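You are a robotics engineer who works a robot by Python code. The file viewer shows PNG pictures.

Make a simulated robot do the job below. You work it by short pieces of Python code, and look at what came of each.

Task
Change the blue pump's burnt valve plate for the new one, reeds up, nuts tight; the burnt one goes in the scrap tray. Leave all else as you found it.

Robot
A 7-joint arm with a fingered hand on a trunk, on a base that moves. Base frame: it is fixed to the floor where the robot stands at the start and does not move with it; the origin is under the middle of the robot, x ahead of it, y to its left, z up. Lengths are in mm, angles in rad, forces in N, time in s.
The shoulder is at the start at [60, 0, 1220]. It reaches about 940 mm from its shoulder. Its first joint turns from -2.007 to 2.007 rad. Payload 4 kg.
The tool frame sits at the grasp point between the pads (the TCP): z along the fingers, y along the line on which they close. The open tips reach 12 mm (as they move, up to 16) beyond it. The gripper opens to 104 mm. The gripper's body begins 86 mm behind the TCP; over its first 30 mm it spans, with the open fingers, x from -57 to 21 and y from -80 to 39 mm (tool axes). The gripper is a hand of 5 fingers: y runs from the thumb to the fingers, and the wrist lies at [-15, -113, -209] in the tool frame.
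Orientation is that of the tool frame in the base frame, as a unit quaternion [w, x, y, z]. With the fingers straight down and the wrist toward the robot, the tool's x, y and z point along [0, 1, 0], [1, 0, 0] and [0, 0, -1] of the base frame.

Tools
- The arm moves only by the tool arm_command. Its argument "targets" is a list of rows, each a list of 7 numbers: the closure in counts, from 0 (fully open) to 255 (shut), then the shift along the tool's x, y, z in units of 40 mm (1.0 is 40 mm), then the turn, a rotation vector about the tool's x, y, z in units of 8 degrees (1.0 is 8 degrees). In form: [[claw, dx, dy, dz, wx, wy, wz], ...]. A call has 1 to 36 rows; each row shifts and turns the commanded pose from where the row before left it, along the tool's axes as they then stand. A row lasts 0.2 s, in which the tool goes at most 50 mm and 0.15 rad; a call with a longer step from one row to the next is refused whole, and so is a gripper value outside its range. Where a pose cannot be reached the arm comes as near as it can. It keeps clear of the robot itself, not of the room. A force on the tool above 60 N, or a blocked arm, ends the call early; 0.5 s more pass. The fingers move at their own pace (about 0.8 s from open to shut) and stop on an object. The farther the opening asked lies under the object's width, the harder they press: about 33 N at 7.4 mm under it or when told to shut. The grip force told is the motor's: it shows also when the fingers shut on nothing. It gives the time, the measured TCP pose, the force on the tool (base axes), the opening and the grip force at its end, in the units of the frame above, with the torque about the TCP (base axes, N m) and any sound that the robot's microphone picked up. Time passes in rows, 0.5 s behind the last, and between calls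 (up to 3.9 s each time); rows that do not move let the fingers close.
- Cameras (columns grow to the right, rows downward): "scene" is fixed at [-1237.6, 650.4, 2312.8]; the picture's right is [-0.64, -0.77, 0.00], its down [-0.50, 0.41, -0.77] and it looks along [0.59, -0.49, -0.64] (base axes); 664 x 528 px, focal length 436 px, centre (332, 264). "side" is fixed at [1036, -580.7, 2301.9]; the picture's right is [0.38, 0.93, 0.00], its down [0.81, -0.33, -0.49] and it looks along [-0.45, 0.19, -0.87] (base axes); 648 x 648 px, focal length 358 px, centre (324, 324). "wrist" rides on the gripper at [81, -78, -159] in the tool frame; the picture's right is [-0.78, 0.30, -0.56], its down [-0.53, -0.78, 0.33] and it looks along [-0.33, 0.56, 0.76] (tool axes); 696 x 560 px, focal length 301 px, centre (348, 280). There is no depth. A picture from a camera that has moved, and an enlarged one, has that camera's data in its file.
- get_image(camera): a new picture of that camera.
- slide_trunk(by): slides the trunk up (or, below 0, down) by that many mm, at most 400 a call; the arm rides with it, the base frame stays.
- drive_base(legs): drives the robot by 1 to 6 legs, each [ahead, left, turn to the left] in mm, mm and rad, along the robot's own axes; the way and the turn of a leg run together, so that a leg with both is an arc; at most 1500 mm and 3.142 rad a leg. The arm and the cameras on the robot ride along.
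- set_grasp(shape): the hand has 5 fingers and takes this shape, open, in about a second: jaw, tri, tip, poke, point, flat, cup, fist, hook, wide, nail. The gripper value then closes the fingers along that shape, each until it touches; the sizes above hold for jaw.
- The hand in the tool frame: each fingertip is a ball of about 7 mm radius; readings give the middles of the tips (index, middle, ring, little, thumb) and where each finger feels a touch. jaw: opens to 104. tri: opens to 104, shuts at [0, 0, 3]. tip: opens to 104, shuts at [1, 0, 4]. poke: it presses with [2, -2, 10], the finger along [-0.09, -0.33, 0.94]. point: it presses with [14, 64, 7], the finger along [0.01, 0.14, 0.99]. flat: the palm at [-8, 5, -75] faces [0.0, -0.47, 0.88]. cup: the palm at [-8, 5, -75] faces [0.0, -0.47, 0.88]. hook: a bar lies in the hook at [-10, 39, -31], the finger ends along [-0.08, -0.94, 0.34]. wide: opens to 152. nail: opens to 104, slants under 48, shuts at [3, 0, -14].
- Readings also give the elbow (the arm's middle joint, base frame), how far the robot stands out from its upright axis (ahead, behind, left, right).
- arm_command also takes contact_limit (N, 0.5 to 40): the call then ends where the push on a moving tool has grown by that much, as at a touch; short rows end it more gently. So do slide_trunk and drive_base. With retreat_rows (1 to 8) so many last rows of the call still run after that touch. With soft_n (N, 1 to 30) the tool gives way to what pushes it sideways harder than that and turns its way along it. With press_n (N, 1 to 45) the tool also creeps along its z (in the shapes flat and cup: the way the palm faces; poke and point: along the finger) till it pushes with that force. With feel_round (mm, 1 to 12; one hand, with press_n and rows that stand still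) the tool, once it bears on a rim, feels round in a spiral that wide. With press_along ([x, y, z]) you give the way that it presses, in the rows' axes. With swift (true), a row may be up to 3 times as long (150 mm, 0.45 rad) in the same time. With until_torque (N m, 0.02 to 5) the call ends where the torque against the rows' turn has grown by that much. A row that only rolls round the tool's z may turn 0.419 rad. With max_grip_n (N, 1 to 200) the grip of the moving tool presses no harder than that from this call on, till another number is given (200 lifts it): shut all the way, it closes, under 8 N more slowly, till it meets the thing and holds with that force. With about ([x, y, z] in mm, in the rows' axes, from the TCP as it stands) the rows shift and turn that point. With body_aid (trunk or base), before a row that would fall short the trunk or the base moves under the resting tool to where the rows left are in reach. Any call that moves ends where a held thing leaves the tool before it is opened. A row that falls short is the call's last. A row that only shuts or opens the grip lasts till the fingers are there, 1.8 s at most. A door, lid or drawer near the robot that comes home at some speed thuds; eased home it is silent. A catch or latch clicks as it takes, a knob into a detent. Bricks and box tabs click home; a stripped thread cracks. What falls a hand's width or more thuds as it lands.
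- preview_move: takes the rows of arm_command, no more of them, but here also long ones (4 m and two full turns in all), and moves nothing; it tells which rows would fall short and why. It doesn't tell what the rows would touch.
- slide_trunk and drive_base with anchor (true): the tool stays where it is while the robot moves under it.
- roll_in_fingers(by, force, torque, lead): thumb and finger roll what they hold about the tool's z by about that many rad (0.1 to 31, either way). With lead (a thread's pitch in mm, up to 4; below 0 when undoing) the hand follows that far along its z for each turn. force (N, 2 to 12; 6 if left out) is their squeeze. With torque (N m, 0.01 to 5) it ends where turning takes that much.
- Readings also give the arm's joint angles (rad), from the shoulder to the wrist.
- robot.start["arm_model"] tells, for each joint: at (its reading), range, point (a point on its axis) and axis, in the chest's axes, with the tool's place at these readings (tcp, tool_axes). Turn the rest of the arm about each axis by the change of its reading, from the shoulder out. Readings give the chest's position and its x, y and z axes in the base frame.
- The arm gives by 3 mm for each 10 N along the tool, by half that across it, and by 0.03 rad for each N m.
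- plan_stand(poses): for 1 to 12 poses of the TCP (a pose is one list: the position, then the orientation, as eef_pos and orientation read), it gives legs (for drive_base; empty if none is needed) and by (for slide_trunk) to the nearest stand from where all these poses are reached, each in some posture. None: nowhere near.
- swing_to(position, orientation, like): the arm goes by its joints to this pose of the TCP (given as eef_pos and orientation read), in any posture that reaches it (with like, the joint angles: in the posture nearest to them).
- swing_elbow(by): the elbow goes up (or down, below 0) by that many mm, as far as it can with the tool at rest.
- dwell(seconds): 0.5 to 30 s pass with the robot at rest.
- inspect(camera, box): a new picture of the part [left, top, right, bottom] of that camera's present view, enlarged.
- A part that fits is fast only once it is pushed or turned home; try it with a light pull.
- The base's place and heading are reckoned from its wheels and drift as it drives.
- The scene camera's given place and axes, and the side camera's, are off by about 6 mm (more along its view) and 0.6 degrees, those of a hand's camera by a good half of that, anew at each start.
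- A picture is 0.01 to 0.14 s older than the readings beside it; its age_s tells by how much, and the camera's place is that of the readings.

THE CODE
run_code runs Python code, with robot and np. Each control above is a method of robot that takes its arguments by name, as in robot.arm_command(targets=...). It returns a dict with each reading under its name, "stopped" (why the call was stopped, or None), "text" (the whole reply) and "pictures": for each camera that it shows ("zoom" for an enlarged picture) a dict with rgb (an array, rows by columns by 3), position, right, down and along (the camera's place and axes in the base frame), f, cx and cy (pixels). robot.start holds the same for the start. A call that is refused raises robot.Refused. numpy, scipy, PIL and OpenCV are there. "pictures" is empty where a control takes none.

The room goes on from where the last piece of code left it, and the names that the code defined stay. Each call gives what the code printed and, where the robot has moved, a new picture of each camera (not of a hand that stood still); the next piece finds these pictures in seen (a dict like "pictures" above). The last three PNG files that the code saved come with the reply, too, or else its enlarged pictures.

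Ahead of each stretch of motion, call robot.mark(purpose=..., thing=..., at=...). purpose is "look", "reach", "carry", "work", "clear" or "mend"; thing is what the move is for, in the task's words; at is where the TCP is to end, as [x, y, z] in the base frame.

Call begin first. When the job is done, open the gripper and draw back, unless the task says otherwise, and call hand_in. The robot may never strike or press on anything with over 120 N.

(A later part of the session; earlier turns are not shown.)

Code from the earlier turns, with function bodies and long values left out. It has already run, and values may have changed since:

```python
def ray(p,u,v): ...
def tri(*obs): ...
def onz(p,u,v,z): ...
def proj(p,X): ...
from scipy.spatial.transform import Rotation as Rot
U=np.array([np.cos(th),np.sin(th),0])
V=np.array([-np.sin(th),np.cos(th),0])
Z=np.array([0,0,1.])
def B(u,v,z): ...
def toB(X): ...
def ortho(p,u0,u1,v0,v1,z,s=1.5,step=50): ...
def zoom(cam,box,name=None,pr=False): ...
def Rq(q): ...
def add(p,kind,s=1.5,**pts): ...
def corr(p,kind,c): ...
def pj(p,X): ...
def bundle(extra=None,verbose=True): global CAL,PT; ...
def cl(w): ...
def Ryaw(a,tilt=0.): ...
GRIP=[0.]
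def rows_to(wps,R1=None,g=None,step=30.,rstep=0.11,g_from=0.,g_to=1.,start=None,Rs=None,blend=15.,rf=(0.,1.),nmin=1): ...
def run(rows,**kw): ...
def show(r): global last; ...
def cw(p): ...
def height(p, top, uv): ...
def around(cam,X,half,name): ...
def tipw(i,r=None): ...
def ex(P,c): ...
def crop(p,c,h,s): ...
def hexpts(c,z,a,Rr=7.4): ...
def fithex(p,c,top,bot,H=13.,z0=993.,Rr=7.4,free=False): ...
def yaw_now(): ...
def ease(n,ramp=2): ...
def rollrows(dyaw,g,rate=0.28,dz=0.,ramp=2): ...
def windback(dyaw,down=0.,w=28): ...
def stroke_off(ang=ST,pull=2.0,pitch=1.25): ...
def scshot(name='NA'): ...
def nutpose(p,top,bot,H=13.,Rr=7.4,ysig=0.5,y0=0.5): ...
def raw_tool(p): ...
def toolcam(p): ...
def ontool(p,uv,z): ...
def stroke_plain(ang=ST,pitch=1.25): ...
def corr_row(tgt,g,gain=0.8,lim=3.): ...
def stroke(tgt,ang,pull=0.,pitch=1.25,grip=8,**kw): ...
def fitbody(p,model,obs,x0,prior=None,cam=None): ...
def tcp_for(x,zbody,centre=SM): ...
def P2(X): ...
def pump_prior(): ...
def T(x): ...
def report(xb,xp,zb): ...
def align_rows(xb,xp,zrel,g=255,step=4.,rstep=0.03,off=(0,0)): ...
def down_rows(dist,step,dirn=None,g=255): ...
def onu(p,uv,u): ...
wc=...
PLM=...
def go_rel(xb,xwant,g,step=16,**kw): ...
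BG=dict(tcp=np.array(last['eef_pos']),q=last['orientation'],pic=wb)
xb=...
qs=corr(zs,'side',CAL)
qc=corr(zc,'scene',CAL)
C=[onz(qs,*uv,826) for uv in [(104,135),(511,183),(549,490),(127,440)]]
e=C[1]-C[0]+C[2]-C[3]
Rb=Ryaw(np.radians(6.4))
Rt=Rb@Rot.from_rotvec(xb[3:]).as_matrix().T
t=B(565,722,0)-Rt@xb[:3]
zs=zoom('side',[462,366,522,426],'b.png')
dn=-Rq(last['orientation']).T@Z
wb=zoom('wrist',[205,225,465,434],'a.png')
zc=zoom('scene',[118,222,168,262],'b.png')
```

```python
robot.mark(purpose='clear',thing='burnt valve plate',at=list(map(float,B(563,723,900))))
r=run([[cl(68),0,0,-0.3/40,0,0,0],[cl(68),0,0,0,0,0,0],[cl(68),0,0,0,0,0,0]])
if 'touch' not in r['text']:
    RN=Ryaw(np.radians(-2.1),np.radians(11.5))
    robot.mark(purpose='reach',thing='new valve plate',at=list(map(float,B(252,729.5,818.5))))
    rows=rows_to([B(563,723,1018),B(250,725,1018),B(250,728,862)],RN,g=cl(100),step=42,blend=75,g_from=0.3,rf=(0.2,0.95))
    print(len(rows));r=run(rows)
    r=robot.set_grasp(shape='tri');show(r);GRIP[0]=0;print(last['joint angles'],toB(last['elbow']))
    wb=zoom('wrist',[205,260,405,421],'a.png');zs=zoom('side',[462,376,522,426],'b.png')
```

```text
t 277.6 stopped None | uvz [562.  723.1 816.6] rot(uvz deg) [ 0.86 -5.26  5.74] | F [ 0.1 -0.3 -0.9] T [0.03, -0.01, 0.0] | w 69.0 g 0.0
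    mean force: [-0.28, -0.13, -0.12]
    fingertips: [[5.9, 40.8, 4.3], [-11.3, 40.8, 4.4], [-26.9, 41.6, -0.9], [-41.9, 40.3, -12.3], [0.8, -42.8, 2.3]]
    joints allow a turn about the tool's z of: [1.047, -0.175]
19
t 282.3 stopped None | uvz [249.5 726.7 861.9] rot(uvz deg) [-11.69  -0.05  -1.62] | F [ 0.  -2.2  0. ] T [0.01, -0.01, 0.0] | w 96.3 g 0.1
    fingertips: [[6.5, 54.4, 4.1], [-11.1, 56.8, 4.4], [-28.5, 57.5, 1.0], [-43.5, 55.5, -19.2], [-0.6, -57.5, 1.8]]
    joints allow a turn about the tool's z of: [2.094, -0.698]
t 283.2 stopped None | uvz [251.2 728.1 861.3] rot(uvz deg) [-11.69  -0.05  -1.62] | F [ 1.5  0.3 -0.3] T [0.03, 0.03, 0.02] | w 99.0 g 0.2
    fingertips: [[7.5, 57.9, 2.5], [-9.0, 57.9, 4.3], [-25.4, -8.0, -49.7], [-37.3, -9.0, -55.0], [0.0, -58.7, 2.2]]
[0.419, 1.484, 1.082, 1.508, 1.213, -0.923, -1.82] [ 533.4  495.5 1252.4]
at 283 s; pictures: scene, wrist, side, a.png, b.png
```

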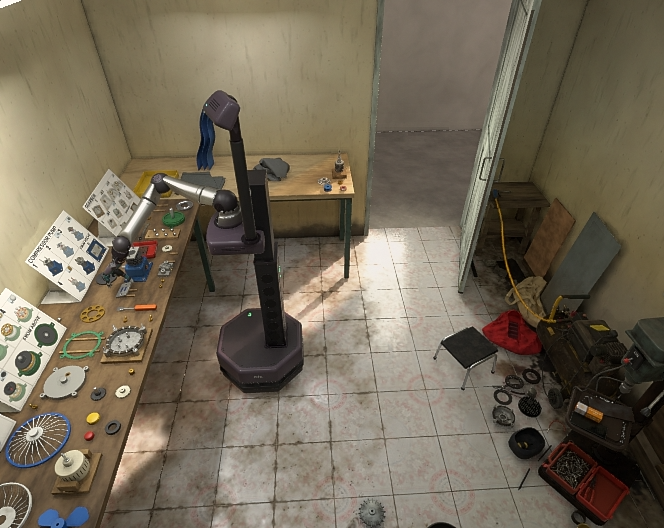

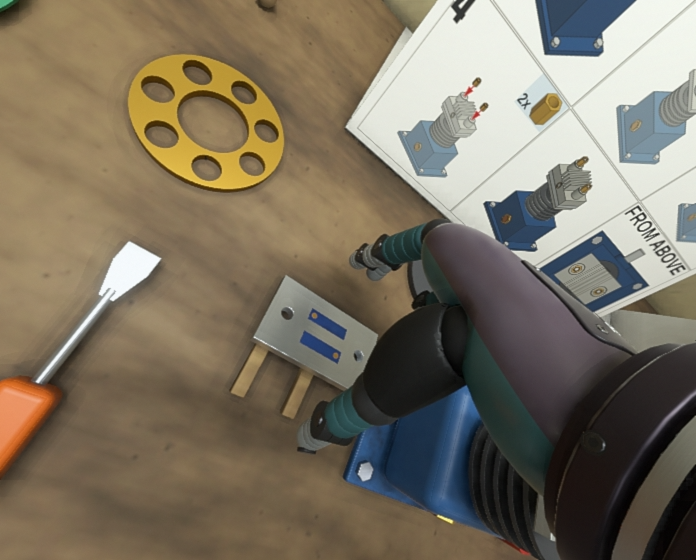

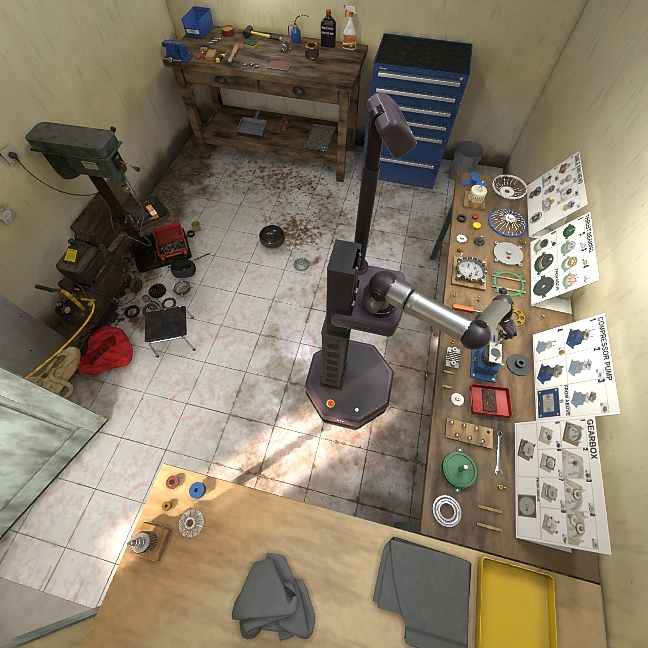

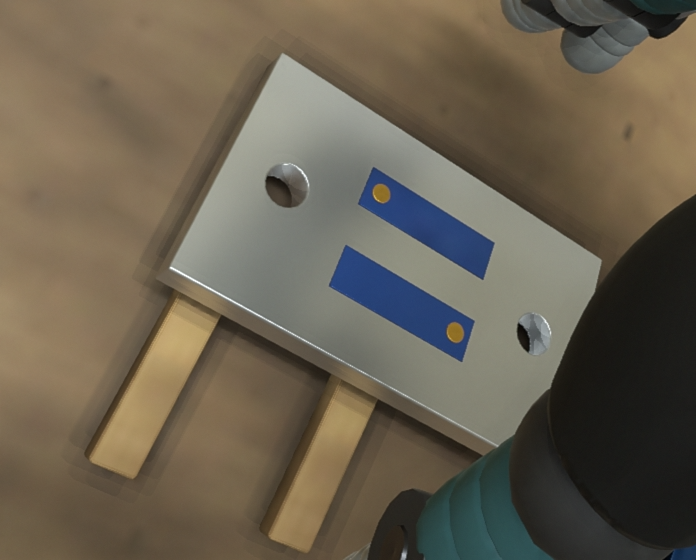

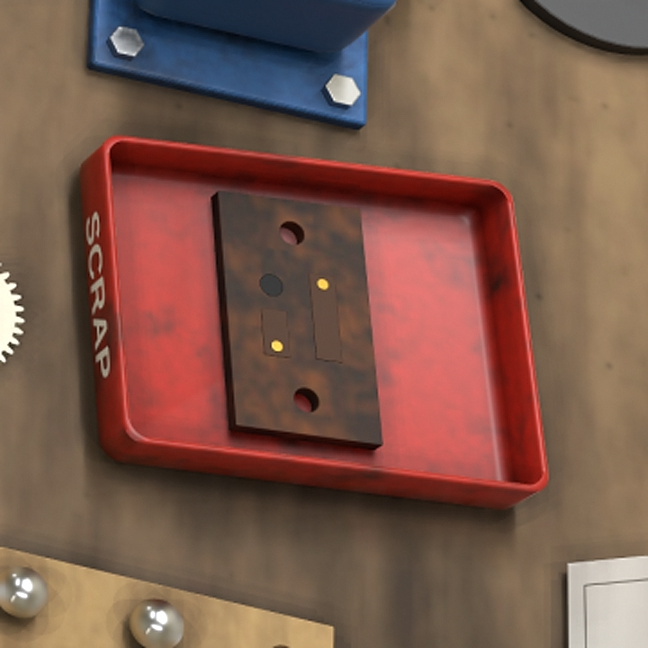

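```python
Rm=Rq(last['orientation']);cP=(PT['PLf']+PT['PLb']+PT['PRf']+PT['PRb'])/4
RPl=Ryaw(np.radians(-2.1),np.radians(15.6))
x0=np.concatenate([Rm.T@(cP-last['eef_pos']),Rot.from_matrix(Rm.T@RPl).as_rotvec()]);print(x0[:3].round(1),np.degrees(x0[3:]).round(1))
xn=fitbody(wb,PLM,dict(Lb=(282,53),Lf=(168,268),Rb=(602,260),hL=(287,185),hR=(534,334),rv1=(381,193),rv2=(455,332)),x0,prior=[1.5,1.5,1.5,0.01,0.01,0.02])
# wanted: plate middle at x=-4, y=-1; its top plane level with the fingers' centres
want=np.array([-4,-0.7,2.2,xn[3],0,0])
hover=want.copy();hover[:3]+=-5*(Rm.T@Z)
rows=go_rel(xn,hover,cl(62),step=12,g_to=0.6)
r=run(rows+[[cl(62),0,0,0,0,0,0]])
wb=zoom('wrist',[225,245,425,406],'a.png');s2=around('scene',cP,20,'b.png')
```

```text
[-5.  11.  42.6] [3.9 0.3 0.4]
pos [-5.59 11.24 41.86] rot deg [ 4.11 -0.18  0.41] sd [0.2 0.3 0.6] [0.4 0.3 0.2] cost 6.3
shift [-1.58 10.96 34.77] turn [ 0.  -0.2  0.4]
t 284.6 stopped None | uvz [252.  731.7 825.7] rot(uvz deg) [-11.84   0.03  -2.24] | F [-0.2 -0.4  0.1] T [-0.03, 0.0, 0.02] | w 58.8 g 0.1
    fingertips: [[8.9, 37.4, 3.3], [-8.6, 37.1, 3.2], [-24.5, -6.5, -56.0], [-36.2, -7.8, -62.2], [0.8, -34.9, 3.0]]
    joints allow a turn about the tool's z of: [1.92, -0.698]
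at 285 s; pictures: scene, wrist, side, a.png, b.png
```

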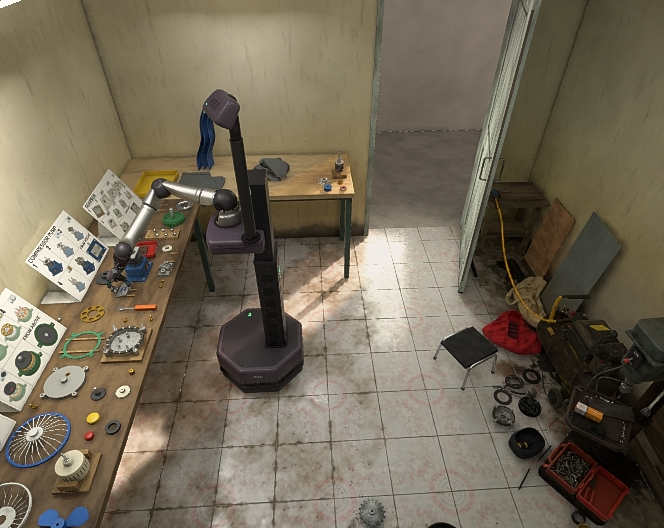

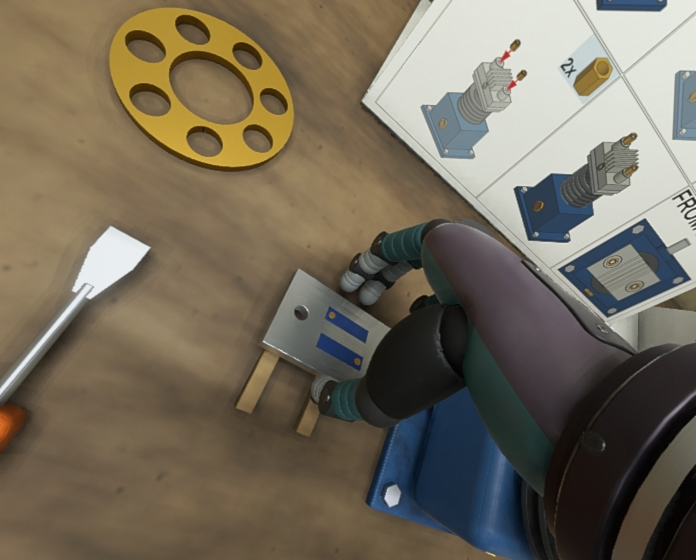

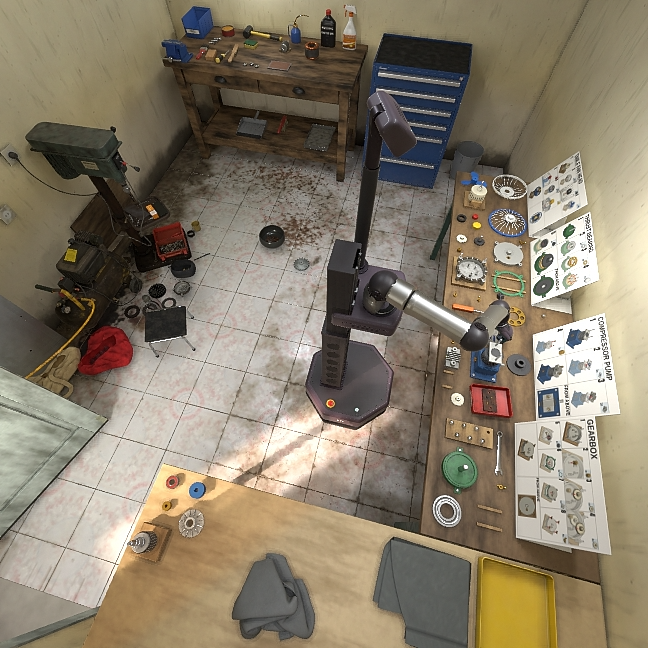

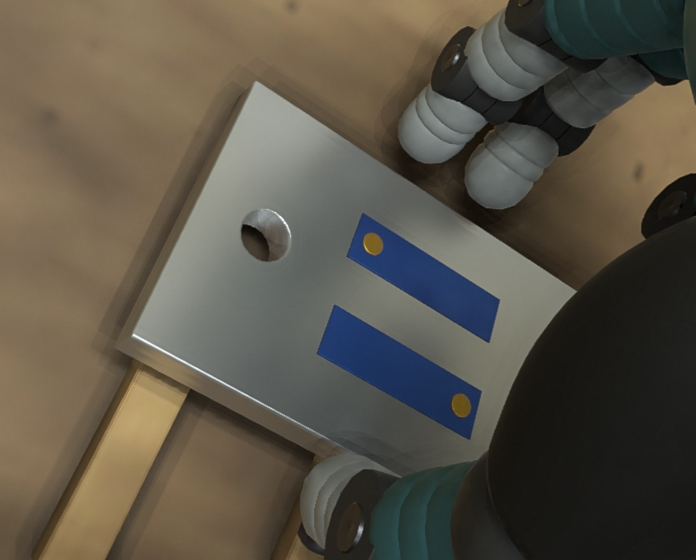

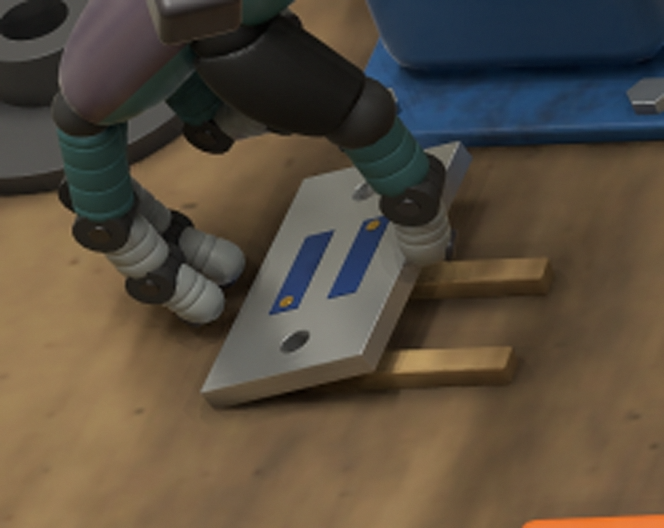

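```python
xn=fitbody(wb,PLM,dict(Lb=(255,81),Lf=(131,335),hL=(266,235),rv1=(373,244),rv2=(461,405)),hover,prior=[1.5,1.5,1.5,0.01,0.01,0.02])
dn=-Rq(last['orientation']).T@Z
# plate middle in y after coming down by ~6.5 mm
yfin=xn[1]-6.5*dn[1];dy=yfin-1.6;print(yfin,dy)
rows=[[cl(62),0,float(dy/40),0,0,0,0]]+down_rows(12,1.5,dn,g=cl(62))
r=run(rows,contact_limit=5)
wb=zoom('wrist',[225,245,425,406],'a.png');s2=around('scene',cP,20,'b.png')
```

```text
pos [-4.27  0.88  7.04] rot deg [ 4.39 -0.39 -0.14] sd [0.2 0.3 0.6] [0.4 0.4 0.2] cost 6.3
-0.4484827224810425 -2.0484827224810425
t 287.0 stopped stopped in row 9: the force on the tool changed by as much as was asked; the commanded pose now lies on the row's line, as far along as the tool got | uvz [252.1 729.9 818.4] rot(uvz deg) [-11.28   0.2   -2.2 ] | F [ 0.3 -0.1  1.1] T [0.03, -0.03, -0.01] | w 61.6 g 0.0
    fingertips: [[8.9, 37.4, 3.3], [-9.1, 37.7, 4.3], [-24.8, -6.8, -54.5], [-36.4, -7.9, -60.5], [0.5, -38.8, 2.7]]
    touch: [[12.7, 39.7, 11.4], -, -, -, -]
    joints allow a turn about the tool's z of: [1.92, -0.698]
    stopped in row 9: the force on the tool changed by as much as was asked; the commanded pose now lies on the row's line, as far along as the tool got
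at 287 s; pictures: scene, wrist, side, a.png, b.png
```

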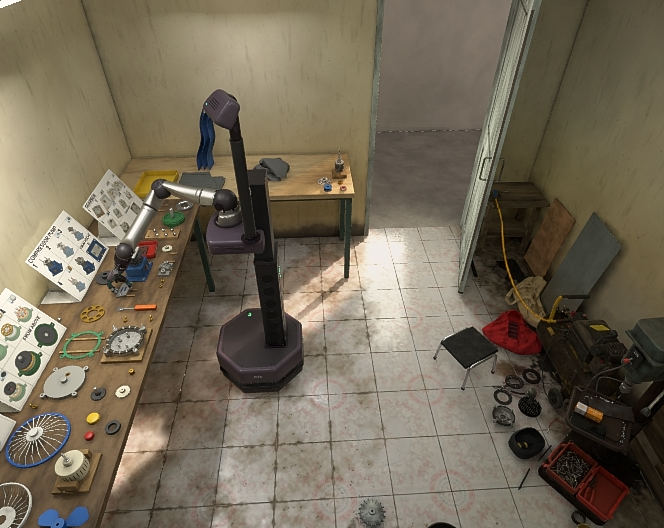

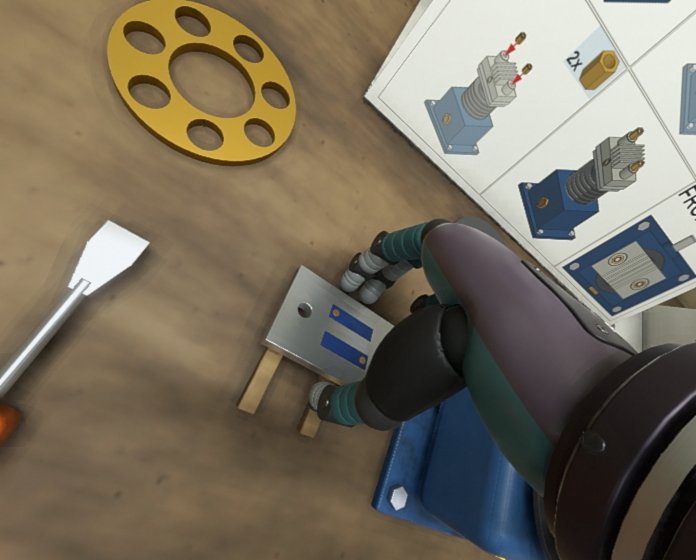

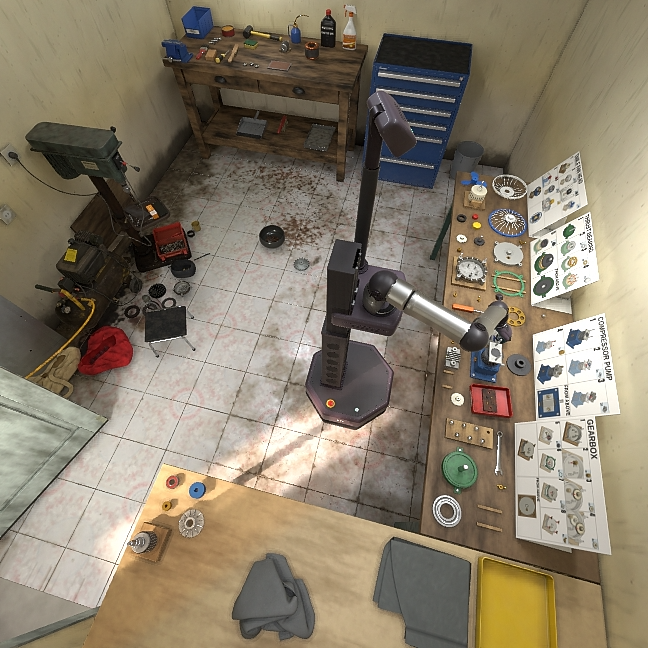

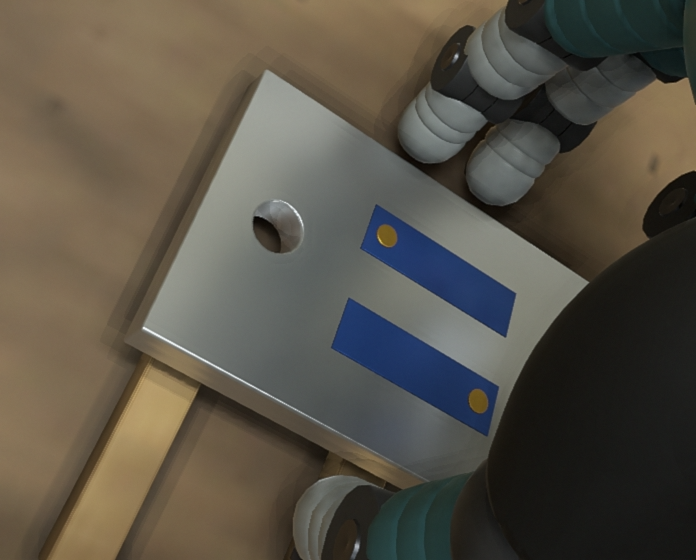

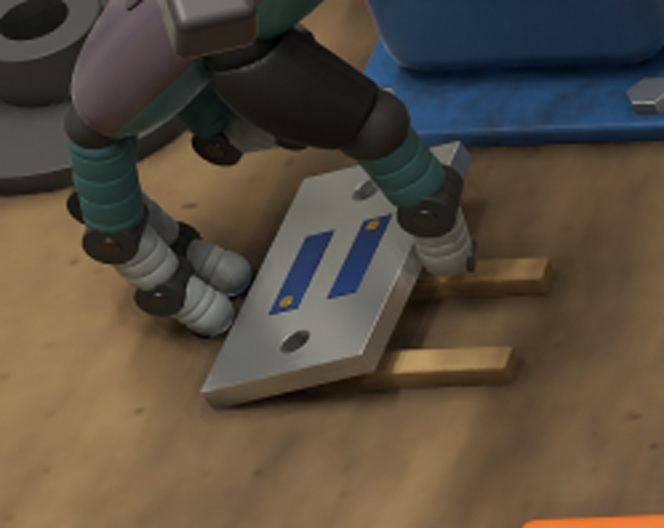

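```python
xn=fitbody(wb,PLM,dict(Lb=(267,70),Lf=(142,328),hL=(278,226),rv1=(387,236),rv2=(478,401)),[-4,1.5,0.5,np.radians(4.3),0,0],prior=[1.5,1.5,1.5,0.01,0.01,0.02])
def tips_in(x):
    Ti=np.linalg.inv(T(x));return [(Ti@[*last['fingertips'][i],1])[:3].round(1) for i in(0,1,4)]
print('tips in plate frame (z down from its top)',tips_in(xn))
q=cw(wb)
for uv in [(150,358),(199,386),(329,455)]: print(toB(onz(q,*uv,810.5)))
q=cw(wc);print([toB(onz(q,*uv,810.5)) for uv in[(40,353),(88,377),(236,448),(278,464)]])
```

```text
pos [-3.98  0.78  1.39] rot deg [ 4.57 -0.47 -0.1 ] sd [0.2 0.3 0.5] [0.4 0.4 0.2] cost 6.0
tips in plate frame (z down from its top) [array([12.8, 36.7, -1.1]), array([-5.2, 37. , -0. ]), array([  4.6, -39.3,   4.4])]
[212.6 704.3 810.5]
[222.2 703.7 810.5]
[249.3 702.7 810.5]
[array([217. , 667.7, 810.5]), array([226.6, 667.4, 810.5]), array([257.1, 666.9, 810.5]), array([265.6, 667.6, 810.5])]
at 287 s; pictures: none, as the robot has not moved
```

```python
d=0.8*dn+np.array([0,1.0,0])
r=run([[cl(57)]+list(map(float,d/40))+[0,0,0],[255,0,0,0,0,0,0],[255,0,0,0,0,0,0]],max_grip_n=13)
wb=zoom('wrist',[225,245,425,406],'a.png');s2=around('scene',cP,20,'b.png')
```

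```text
t 288.2 stopped None | uvz [252.8 731.5 818.3] rot(uvz deg) [-11.51  -0.23  -2.24] | F [-0.2  1.7  2.6] T [0.06, -0.08, 0.02] | w 50.3 g 13.4
    mean force: [0.44, 0.94, 2.42]
    fingertips: [[9.2, 34.0, 4.3], [-8.4, 32.7, 4.0], [-24.9, -6.9, -62.3], [-34.9, -6.4, -67.6], [-0.1, -32.9, 2.7]]
    touch: [[9.2, 29.0, 6.5], [-8.8, 28.5, 6.0], -, -, [0.4, -27.0, 3.1]]
    joints allow a turn about the tool's z of: [1.92, -0.698]
at 288 s; pictures: scene, wrist, side, a.png, b.png
```

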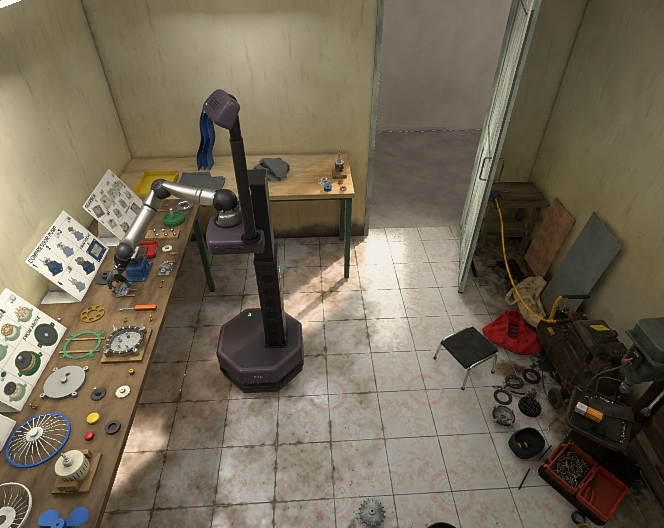

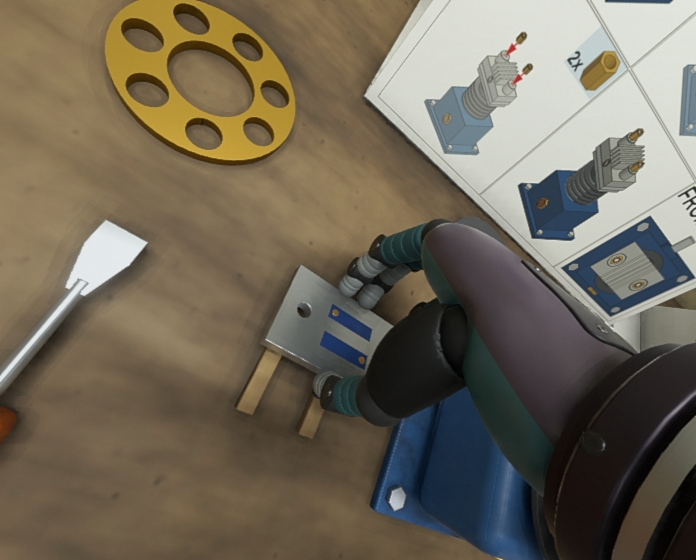

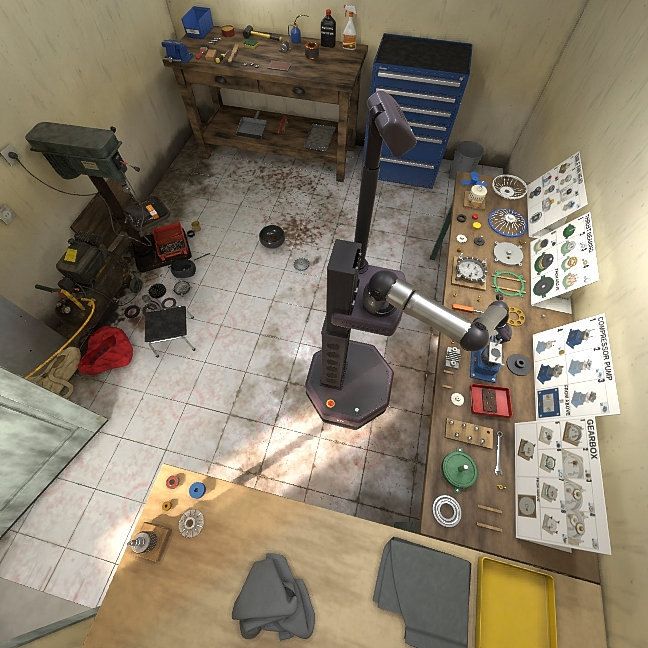

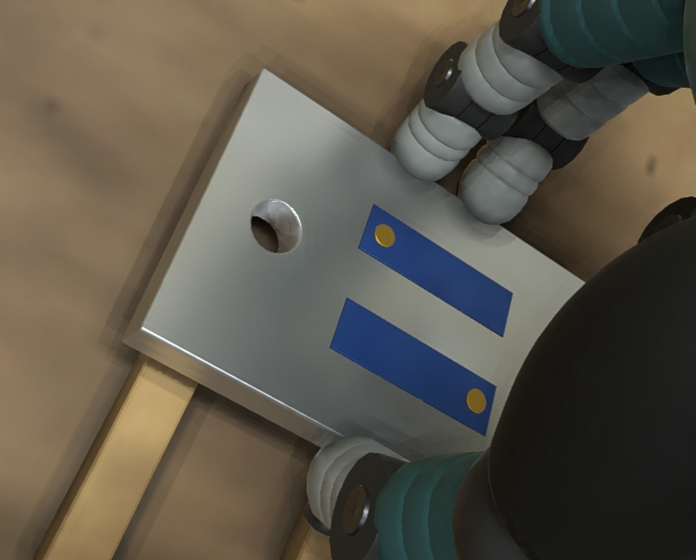

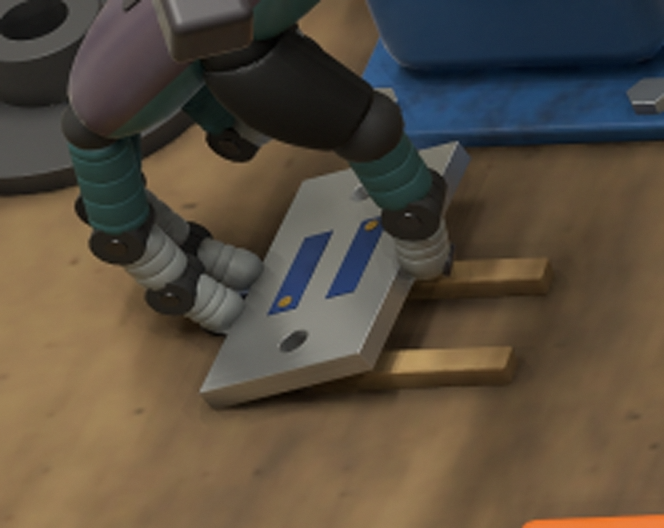

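```python
robot.mark(purpose='carry',thing='new valve plate, onto the studs',at=list(map(float,B(395,697,948))))
p=np.array(last['eef_pos'])
r=run(rows_to([p+Z*12],Ryaw(np.radians(-2.1),np.radians(4)),step=3.5,rstep=0.05,rf=(0.2,1)))
wb=zoom('wrist',[225,245,425,406],'a.png');s2=around('scene',cP,20,'b.png')
```

```text
t 289.7 stopped None | uvz [252.6 729.7 828.6] rot(uvz deg) [-4.31  0.29 -2.31] | F [-0.1 -0.8 -2.8] T [0.01, 0.0, 0.0] | w 45.6 g 13.2
    fingertips: [[8.7, 30.1, 3.6], [-8.9, 32.2, 4.5], [-24.9, -3.4, -65.5], [-36.9, -5.6, -71.0], [0.5, -30.5, 2.1]]
    touch: [[12.1, 30.6, 11.4], [-3.3, 31.4, 12.6], -, -, [0.1, -25.0, 3.9]]
    joints allow a turn about the tool's z of: [2.269, -0.524]
at 290 s; pictures: scene, wrist, side, a.png, b.png
```

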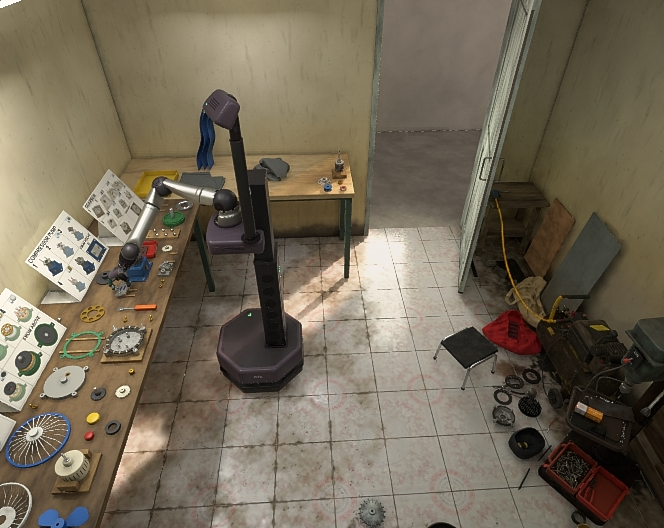

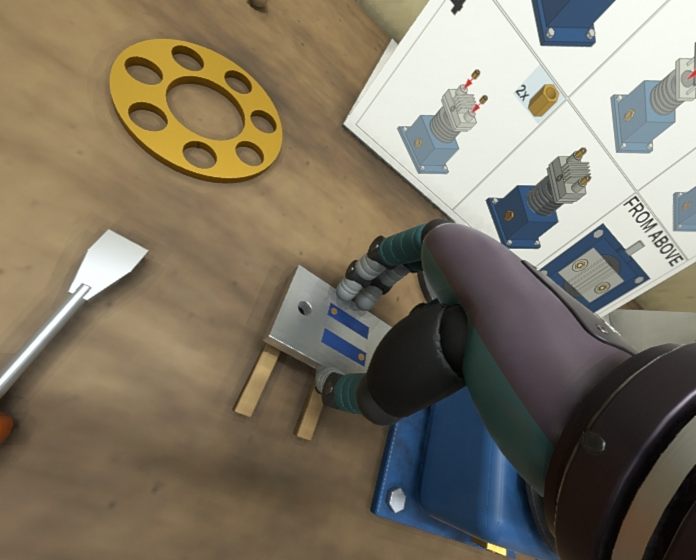

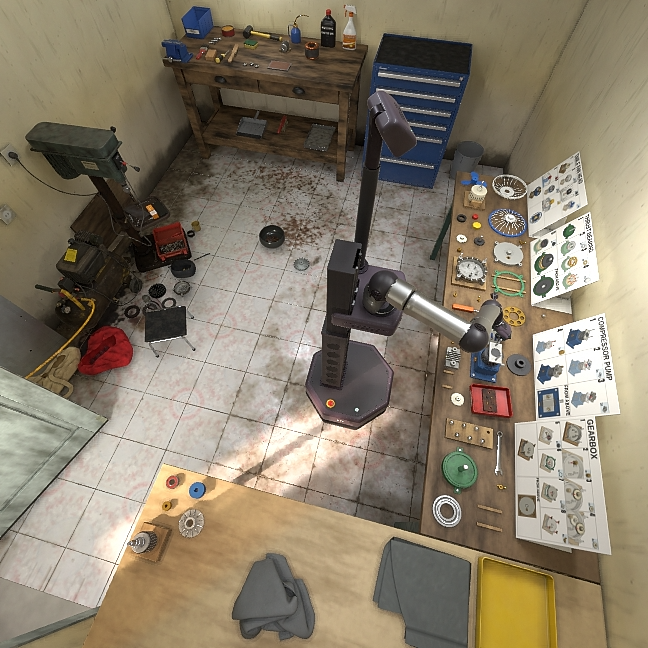

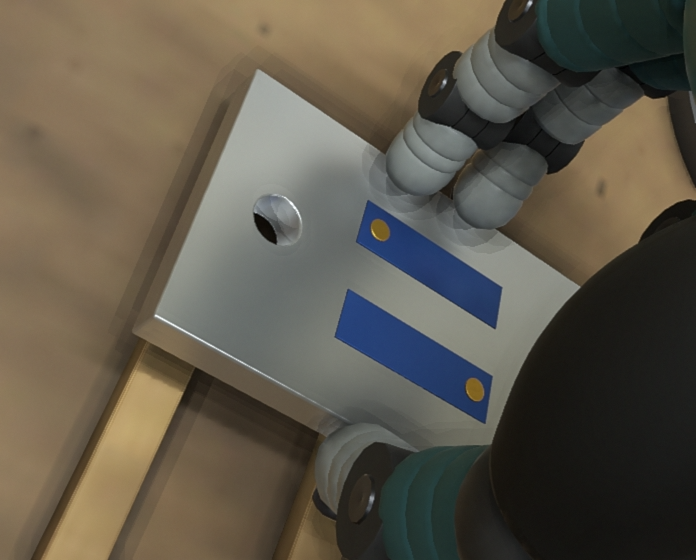

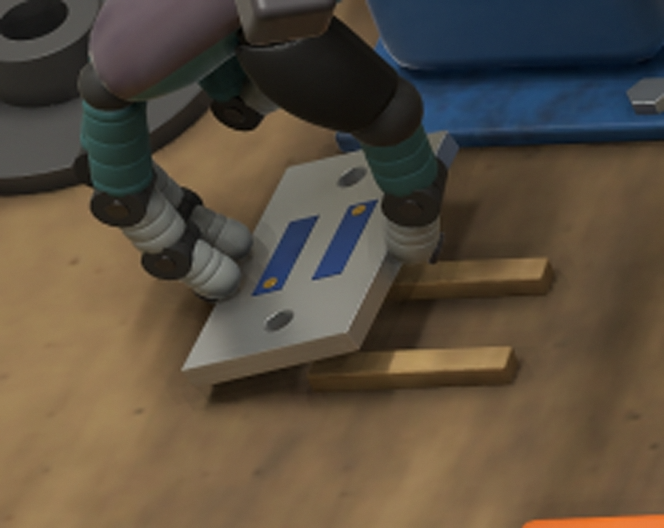

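```python
xn=fitbody(wb,PLM,dict(Lb=(257,69),Lf=(155,316),hL=(277,220),rv1=(380,230),rv2=(475,390)),[-4,1.5,4,np.radians(12),0,0],prior=[3,3,3,0.1,0.05,0.05])
print(tips_in(xn))
Rm=Rq(last['orientation']);Wb=np.eye(4);Wb[:3,:3]=Rm;Wb[:3,3]=last['eef_pos'];Wp=Wb@T(xn)
print('centre',toB(Wp[:3,3]),{k:toB((Wp@[*PLM[k][:2],7.7,1])[:3]) for k in('Lb','Lf','Rb','Rf')})
q=corr(s2,'scene',CAL)
print('near stick top corners',[toB(onz(q,*uv,810.5)) for uv in[(513,347),(508,365),(308,369)]],'far stick',[toB(onz(q,*uv,810.5)) for uv in[(549,258),(545,276)]])
```

```text
pos [-3.58  2.76  3.58] rot deg [10.71  1.82 -1.19] sd [0.3 0.4 0.7] [0.5 0.5 0.2] cost 3.5
[array([11.8, 27.2, -4.7]), array([-5.9, 29. , -4.7]), array([  4.7, -32.9,   4.9])]
centre [256.3 732.1 824.8] {'Lb': array([208.9, 757.8, 812.1]), 'Lf': array([208.1, 704.7, 826.3]), 'Rb': array([303.8, 755.4, 808.4]), 'Rf': array([303. , 702.3, 822.7])}
near stick top corners [array([222.7, 668. , 810.5]), array([214.7, 667.3, 810.5]), array([217. , 728.2, 810.5])] far stick [array([262.9, 667.8, 810.5]), array([254.5, 666.8, 810.5])]
at 290 s; pictures: none, as the robot has not moved
```

```python
Wt=np.eye(4);Wt[:3,:3]=Ryaw(np.radians(-1));Wt[:3,3]=B(241.5,709,823)
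Wn=Wt@np.linalg.inv(T(xn));print(toB(Wn[:3,3]))
robot.mark(purpose='mend',thing='new valve plate, level on its sticks',at=list(map(float,Wn[:3,3]-Z*4.5)))
rows=rows_to([Wn[:3,3]],Wn[:3,:3],step=7,rstep=0.06)
dn=-Wn[:3,:3].T@Z
r=run(rows)
if r['width']>40 and r['contact_force'][2]<-1.0:
    r=run(down_rows(7.5,1.5,dn),contact_limit=2.2)
wb=zoom('wrist',[225,245,425,406],'a.png');s2=around('scene',cP,20,'b.png')
```

```text
[237.7 705.8 825.9]
t 291.5 stopped None | uvz [238.9 704.5 827.4] rot(uvz deg) [10.91 -2.02 -2.09] | F [-0.3 -0.5 -2.8] T [0.02, -0.01, 0.02] | w 43.7 g 13.0
    fingertips: [[8.3, 29.3, 4.5], [-8.7, 31.6, 4.9], [-24.9, -3.4, -65.5], [-36.9, -5.6, -71.0], [0.5, -30.5, 2.1]]
    touch: [[11.4, 30.1, 12.0], [-4.9, 30.2, 12.2], -, -, [-0.3, -25.0, 3.8]]
    joints allow a turn about the tool's z of: [2.793, -3.84]
t 293.4 stopped stopped in row 5: the force on the tool changed by as much as was asked; the commanded pose now lies on the row's line, as far along as the tool got | uvz [238.7 705.9 823.4] rot(uvz deg) [10.87 -1.91 -2.09] | F [-1.6  0.3 -1.5] T [-0.06, 0.01, -0.03] | w 43.7 g 12.6
    fingertips: [[8.3, 29.3, 4.5], [-8.7, 31.6, 4.9], [-24.9, -3.4, -65.5], [-36.9, -5.6, -71.0], [0.5, -30.5, 2.1]]
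    touch: [[11.6, 30.5, 12.0], [-4.9, 30.1, 11.5], -, -, [-0.5, -25.3, 4.1]]
    joints allow a turn about the tool's z of: [2.618, -3.84]
    stopped in row 5: the force on the tool changed by as much as was asked; the commanded pose now lies on the row's line, as far along as the tool got
at 293 s; pictures: scene, wrist, side, a.png, b.png
```

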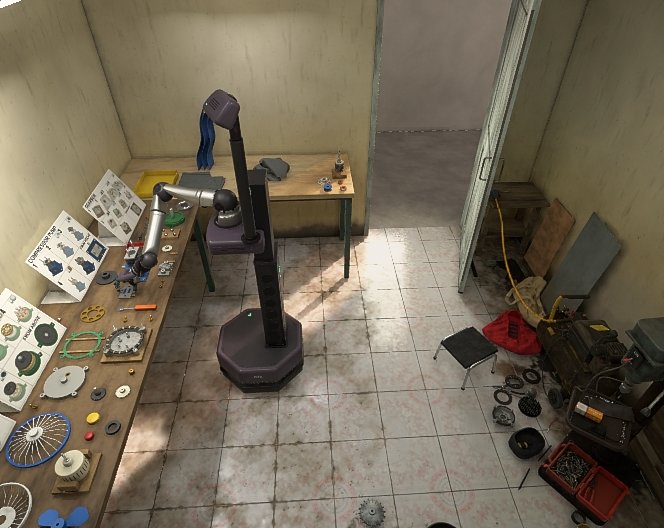

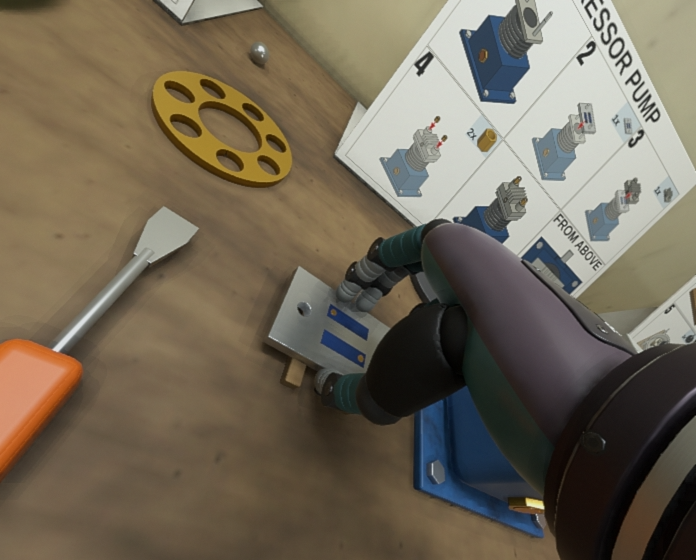

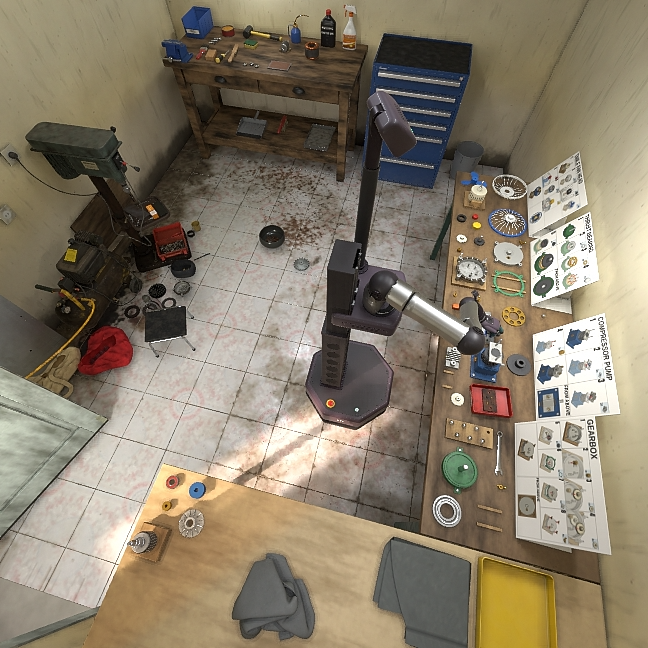

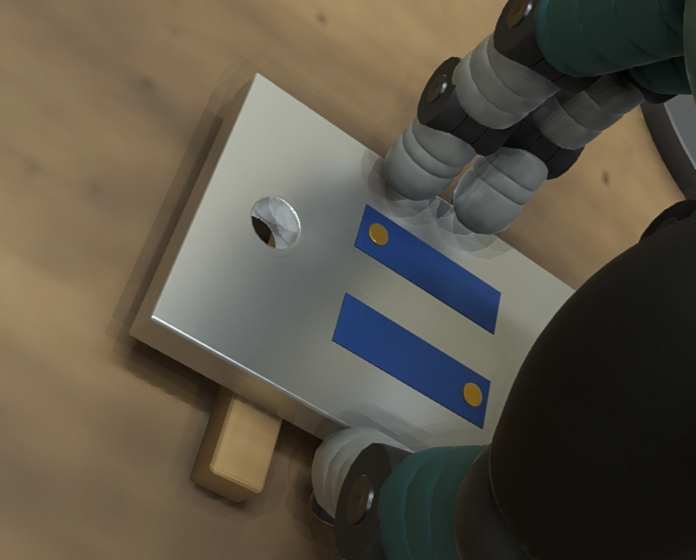

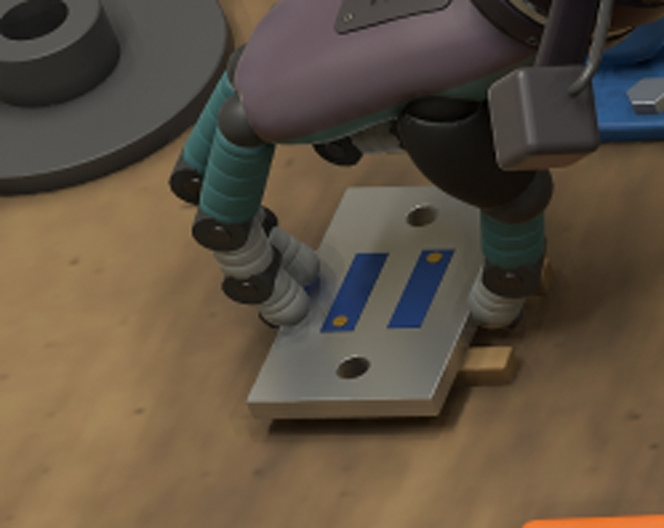

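```python
r=run([[cl(68),0,0,0,0,0,0],[cl(68),0,0,0,0,0,0]])
wb=zoom('wrist',[225,245,425,406],'a.png');s2=around('scene',cP,20,'b.png')
```

```text
t 295.2 stopped None | uvz [237.3 706.5 821.9] rot(uvz deg) [10.8  -2.05 -2.09] | F [ 0.2  0.3 -0.8] T [0.0, -0.03, 0.0] | w 69.6 g 0.1
    mean force: [-0.09, 0.01, -0.32]
    fingertips: [[8.6, 40.4, 3.2], [-8.4, 41.2, 3.5], [-25.4, -6.5, -55.6], [-36.0, -7.7, -62.1], [-0.3, -41.8, 3.1]]
    joints allow a turn about the tool's z of: [2.618, -3.84]
at 295 s; pictures: scene, wrist, side, a.png, b.png
```

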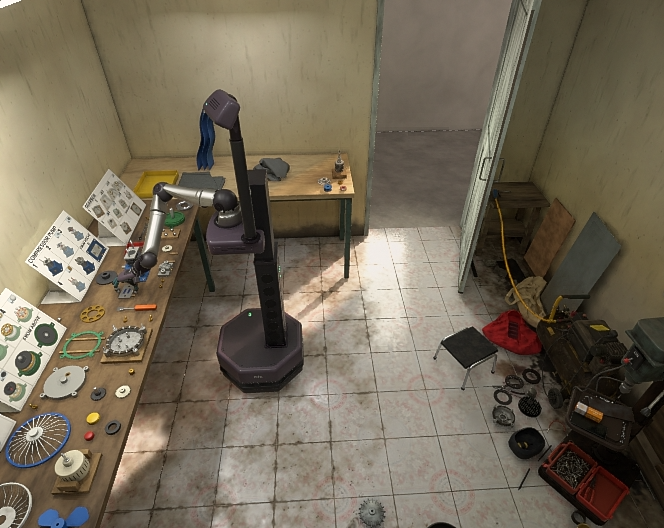

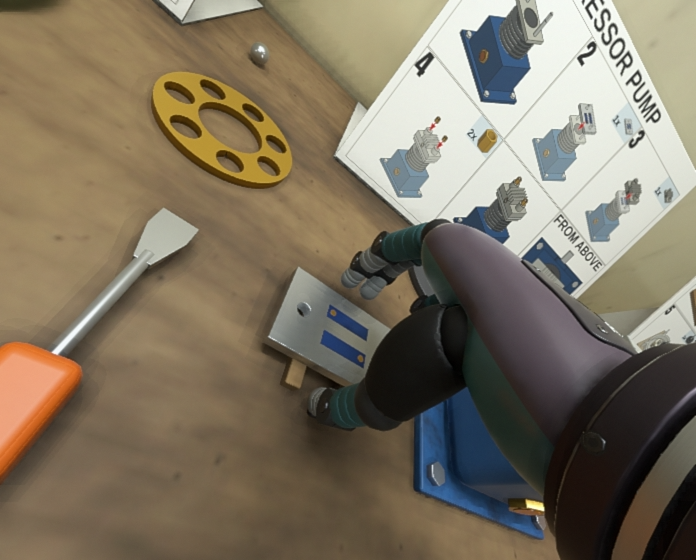

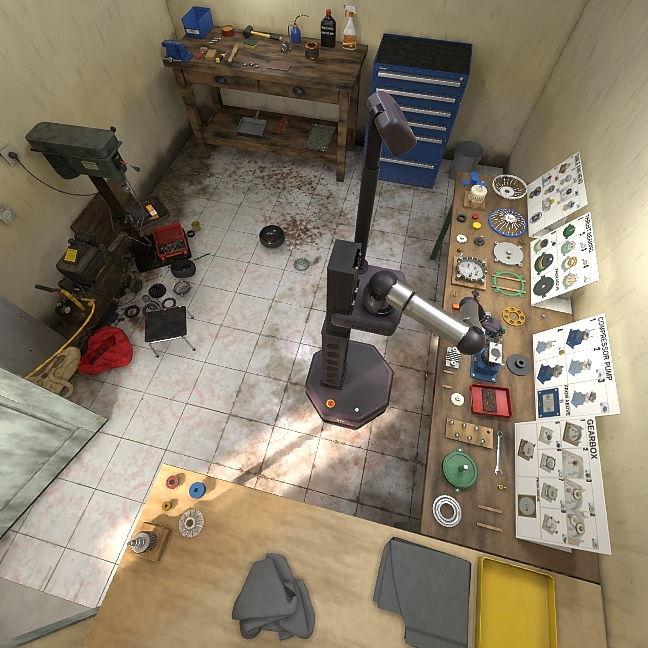

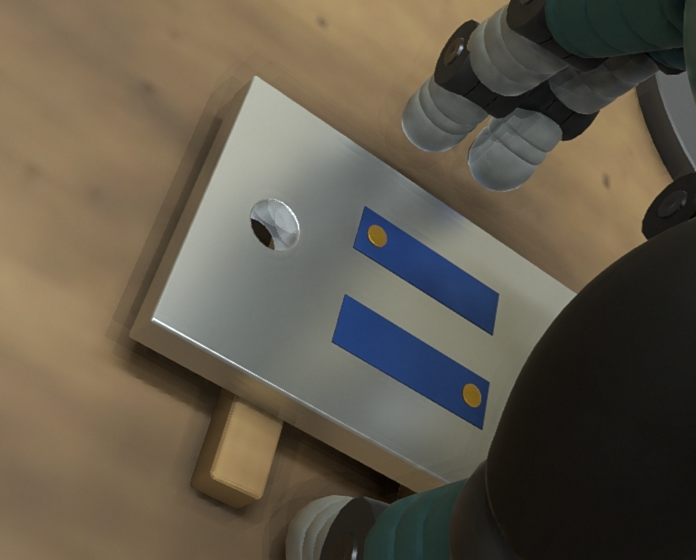

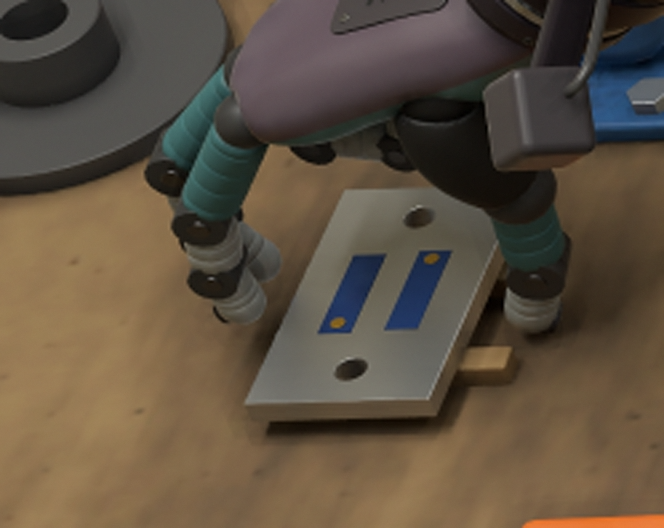

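```python
Rm=Rq(last['orientation']);x0=np.concatenate([[-3.6,3,4.5],Rot.from_matrix(Rm.T@Ryaw(np.radians(-1))).as_rotvec()])
xn=fitbody(wb,PLM,dict(Lb=(255,75),Lf=(152,319),hL=(275,224),rv1=(377,236),rv2=(472,395)),x0,prior=[3,3,3,0.004,0.004,0.05])
Wb=np.eye(4);Wb[:3,:3]=Rm;Wb[:3,3]=last['eef_pos'];print(toB((Wb@T(xn))[:3,3]))
robot.mark(purpose='reach',thing='new valve plate',at=list(map(float,B(238,709,817.3))))
rows=go_rel(xn,[-3,-0.5,-1.0,np.radians(0.8),0,0],cl(64),step=6,rstep=0.08)
r=run(rows+[[cl(64),0,0,0,0,0,0],[255,0,0,0,0,0,0],[255,0,0,0,0,0,0]],max_grip_n=14)
wb=zoom('wrist',[225,245,425,406],'a.png');s2=around('scene',cP,20,'b.png')
```

```text
pos [-3.9   2.11  4.78] rot deg [10.91  1.88 -0.78] sd [0.2 0.3 0.6] [0.2 0.2 0.2] cost 5.6
[241.4 709.4 817.7]
shift [-0.86  2.39  5.75] turn [10.12  1.88 -0.77]
t 298.0 stopped None | uvz [238.7 710.  815.4] rot(uvz deg) [ 0.65 -0.15 -1.3 ] | F [0.2 0.5 0.1] T [-0.01, 0.01, 0.04] | w 49.8 g 13.6
    mean force: [-0.16, 0.45, 0.14]
    fingertips: [[8.2, 31.4, 4.6], [-8.5, 32.2, 4.5], [-25.1, -7.5, -61.4], [-36.0, -7.0, -67.9], [-0.1, -33.9, 2.9]]
    touch: [[8.1, 27.3, 4.4], [-8.9, 27.6, 3.8], -, -, [-0.2, -28.1, 2.4]]
    joints allow a turn about the tool's z of: [3.84, -3.316]
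at 298 s; pictures: scene, wrist, side, a.png, b.png
```

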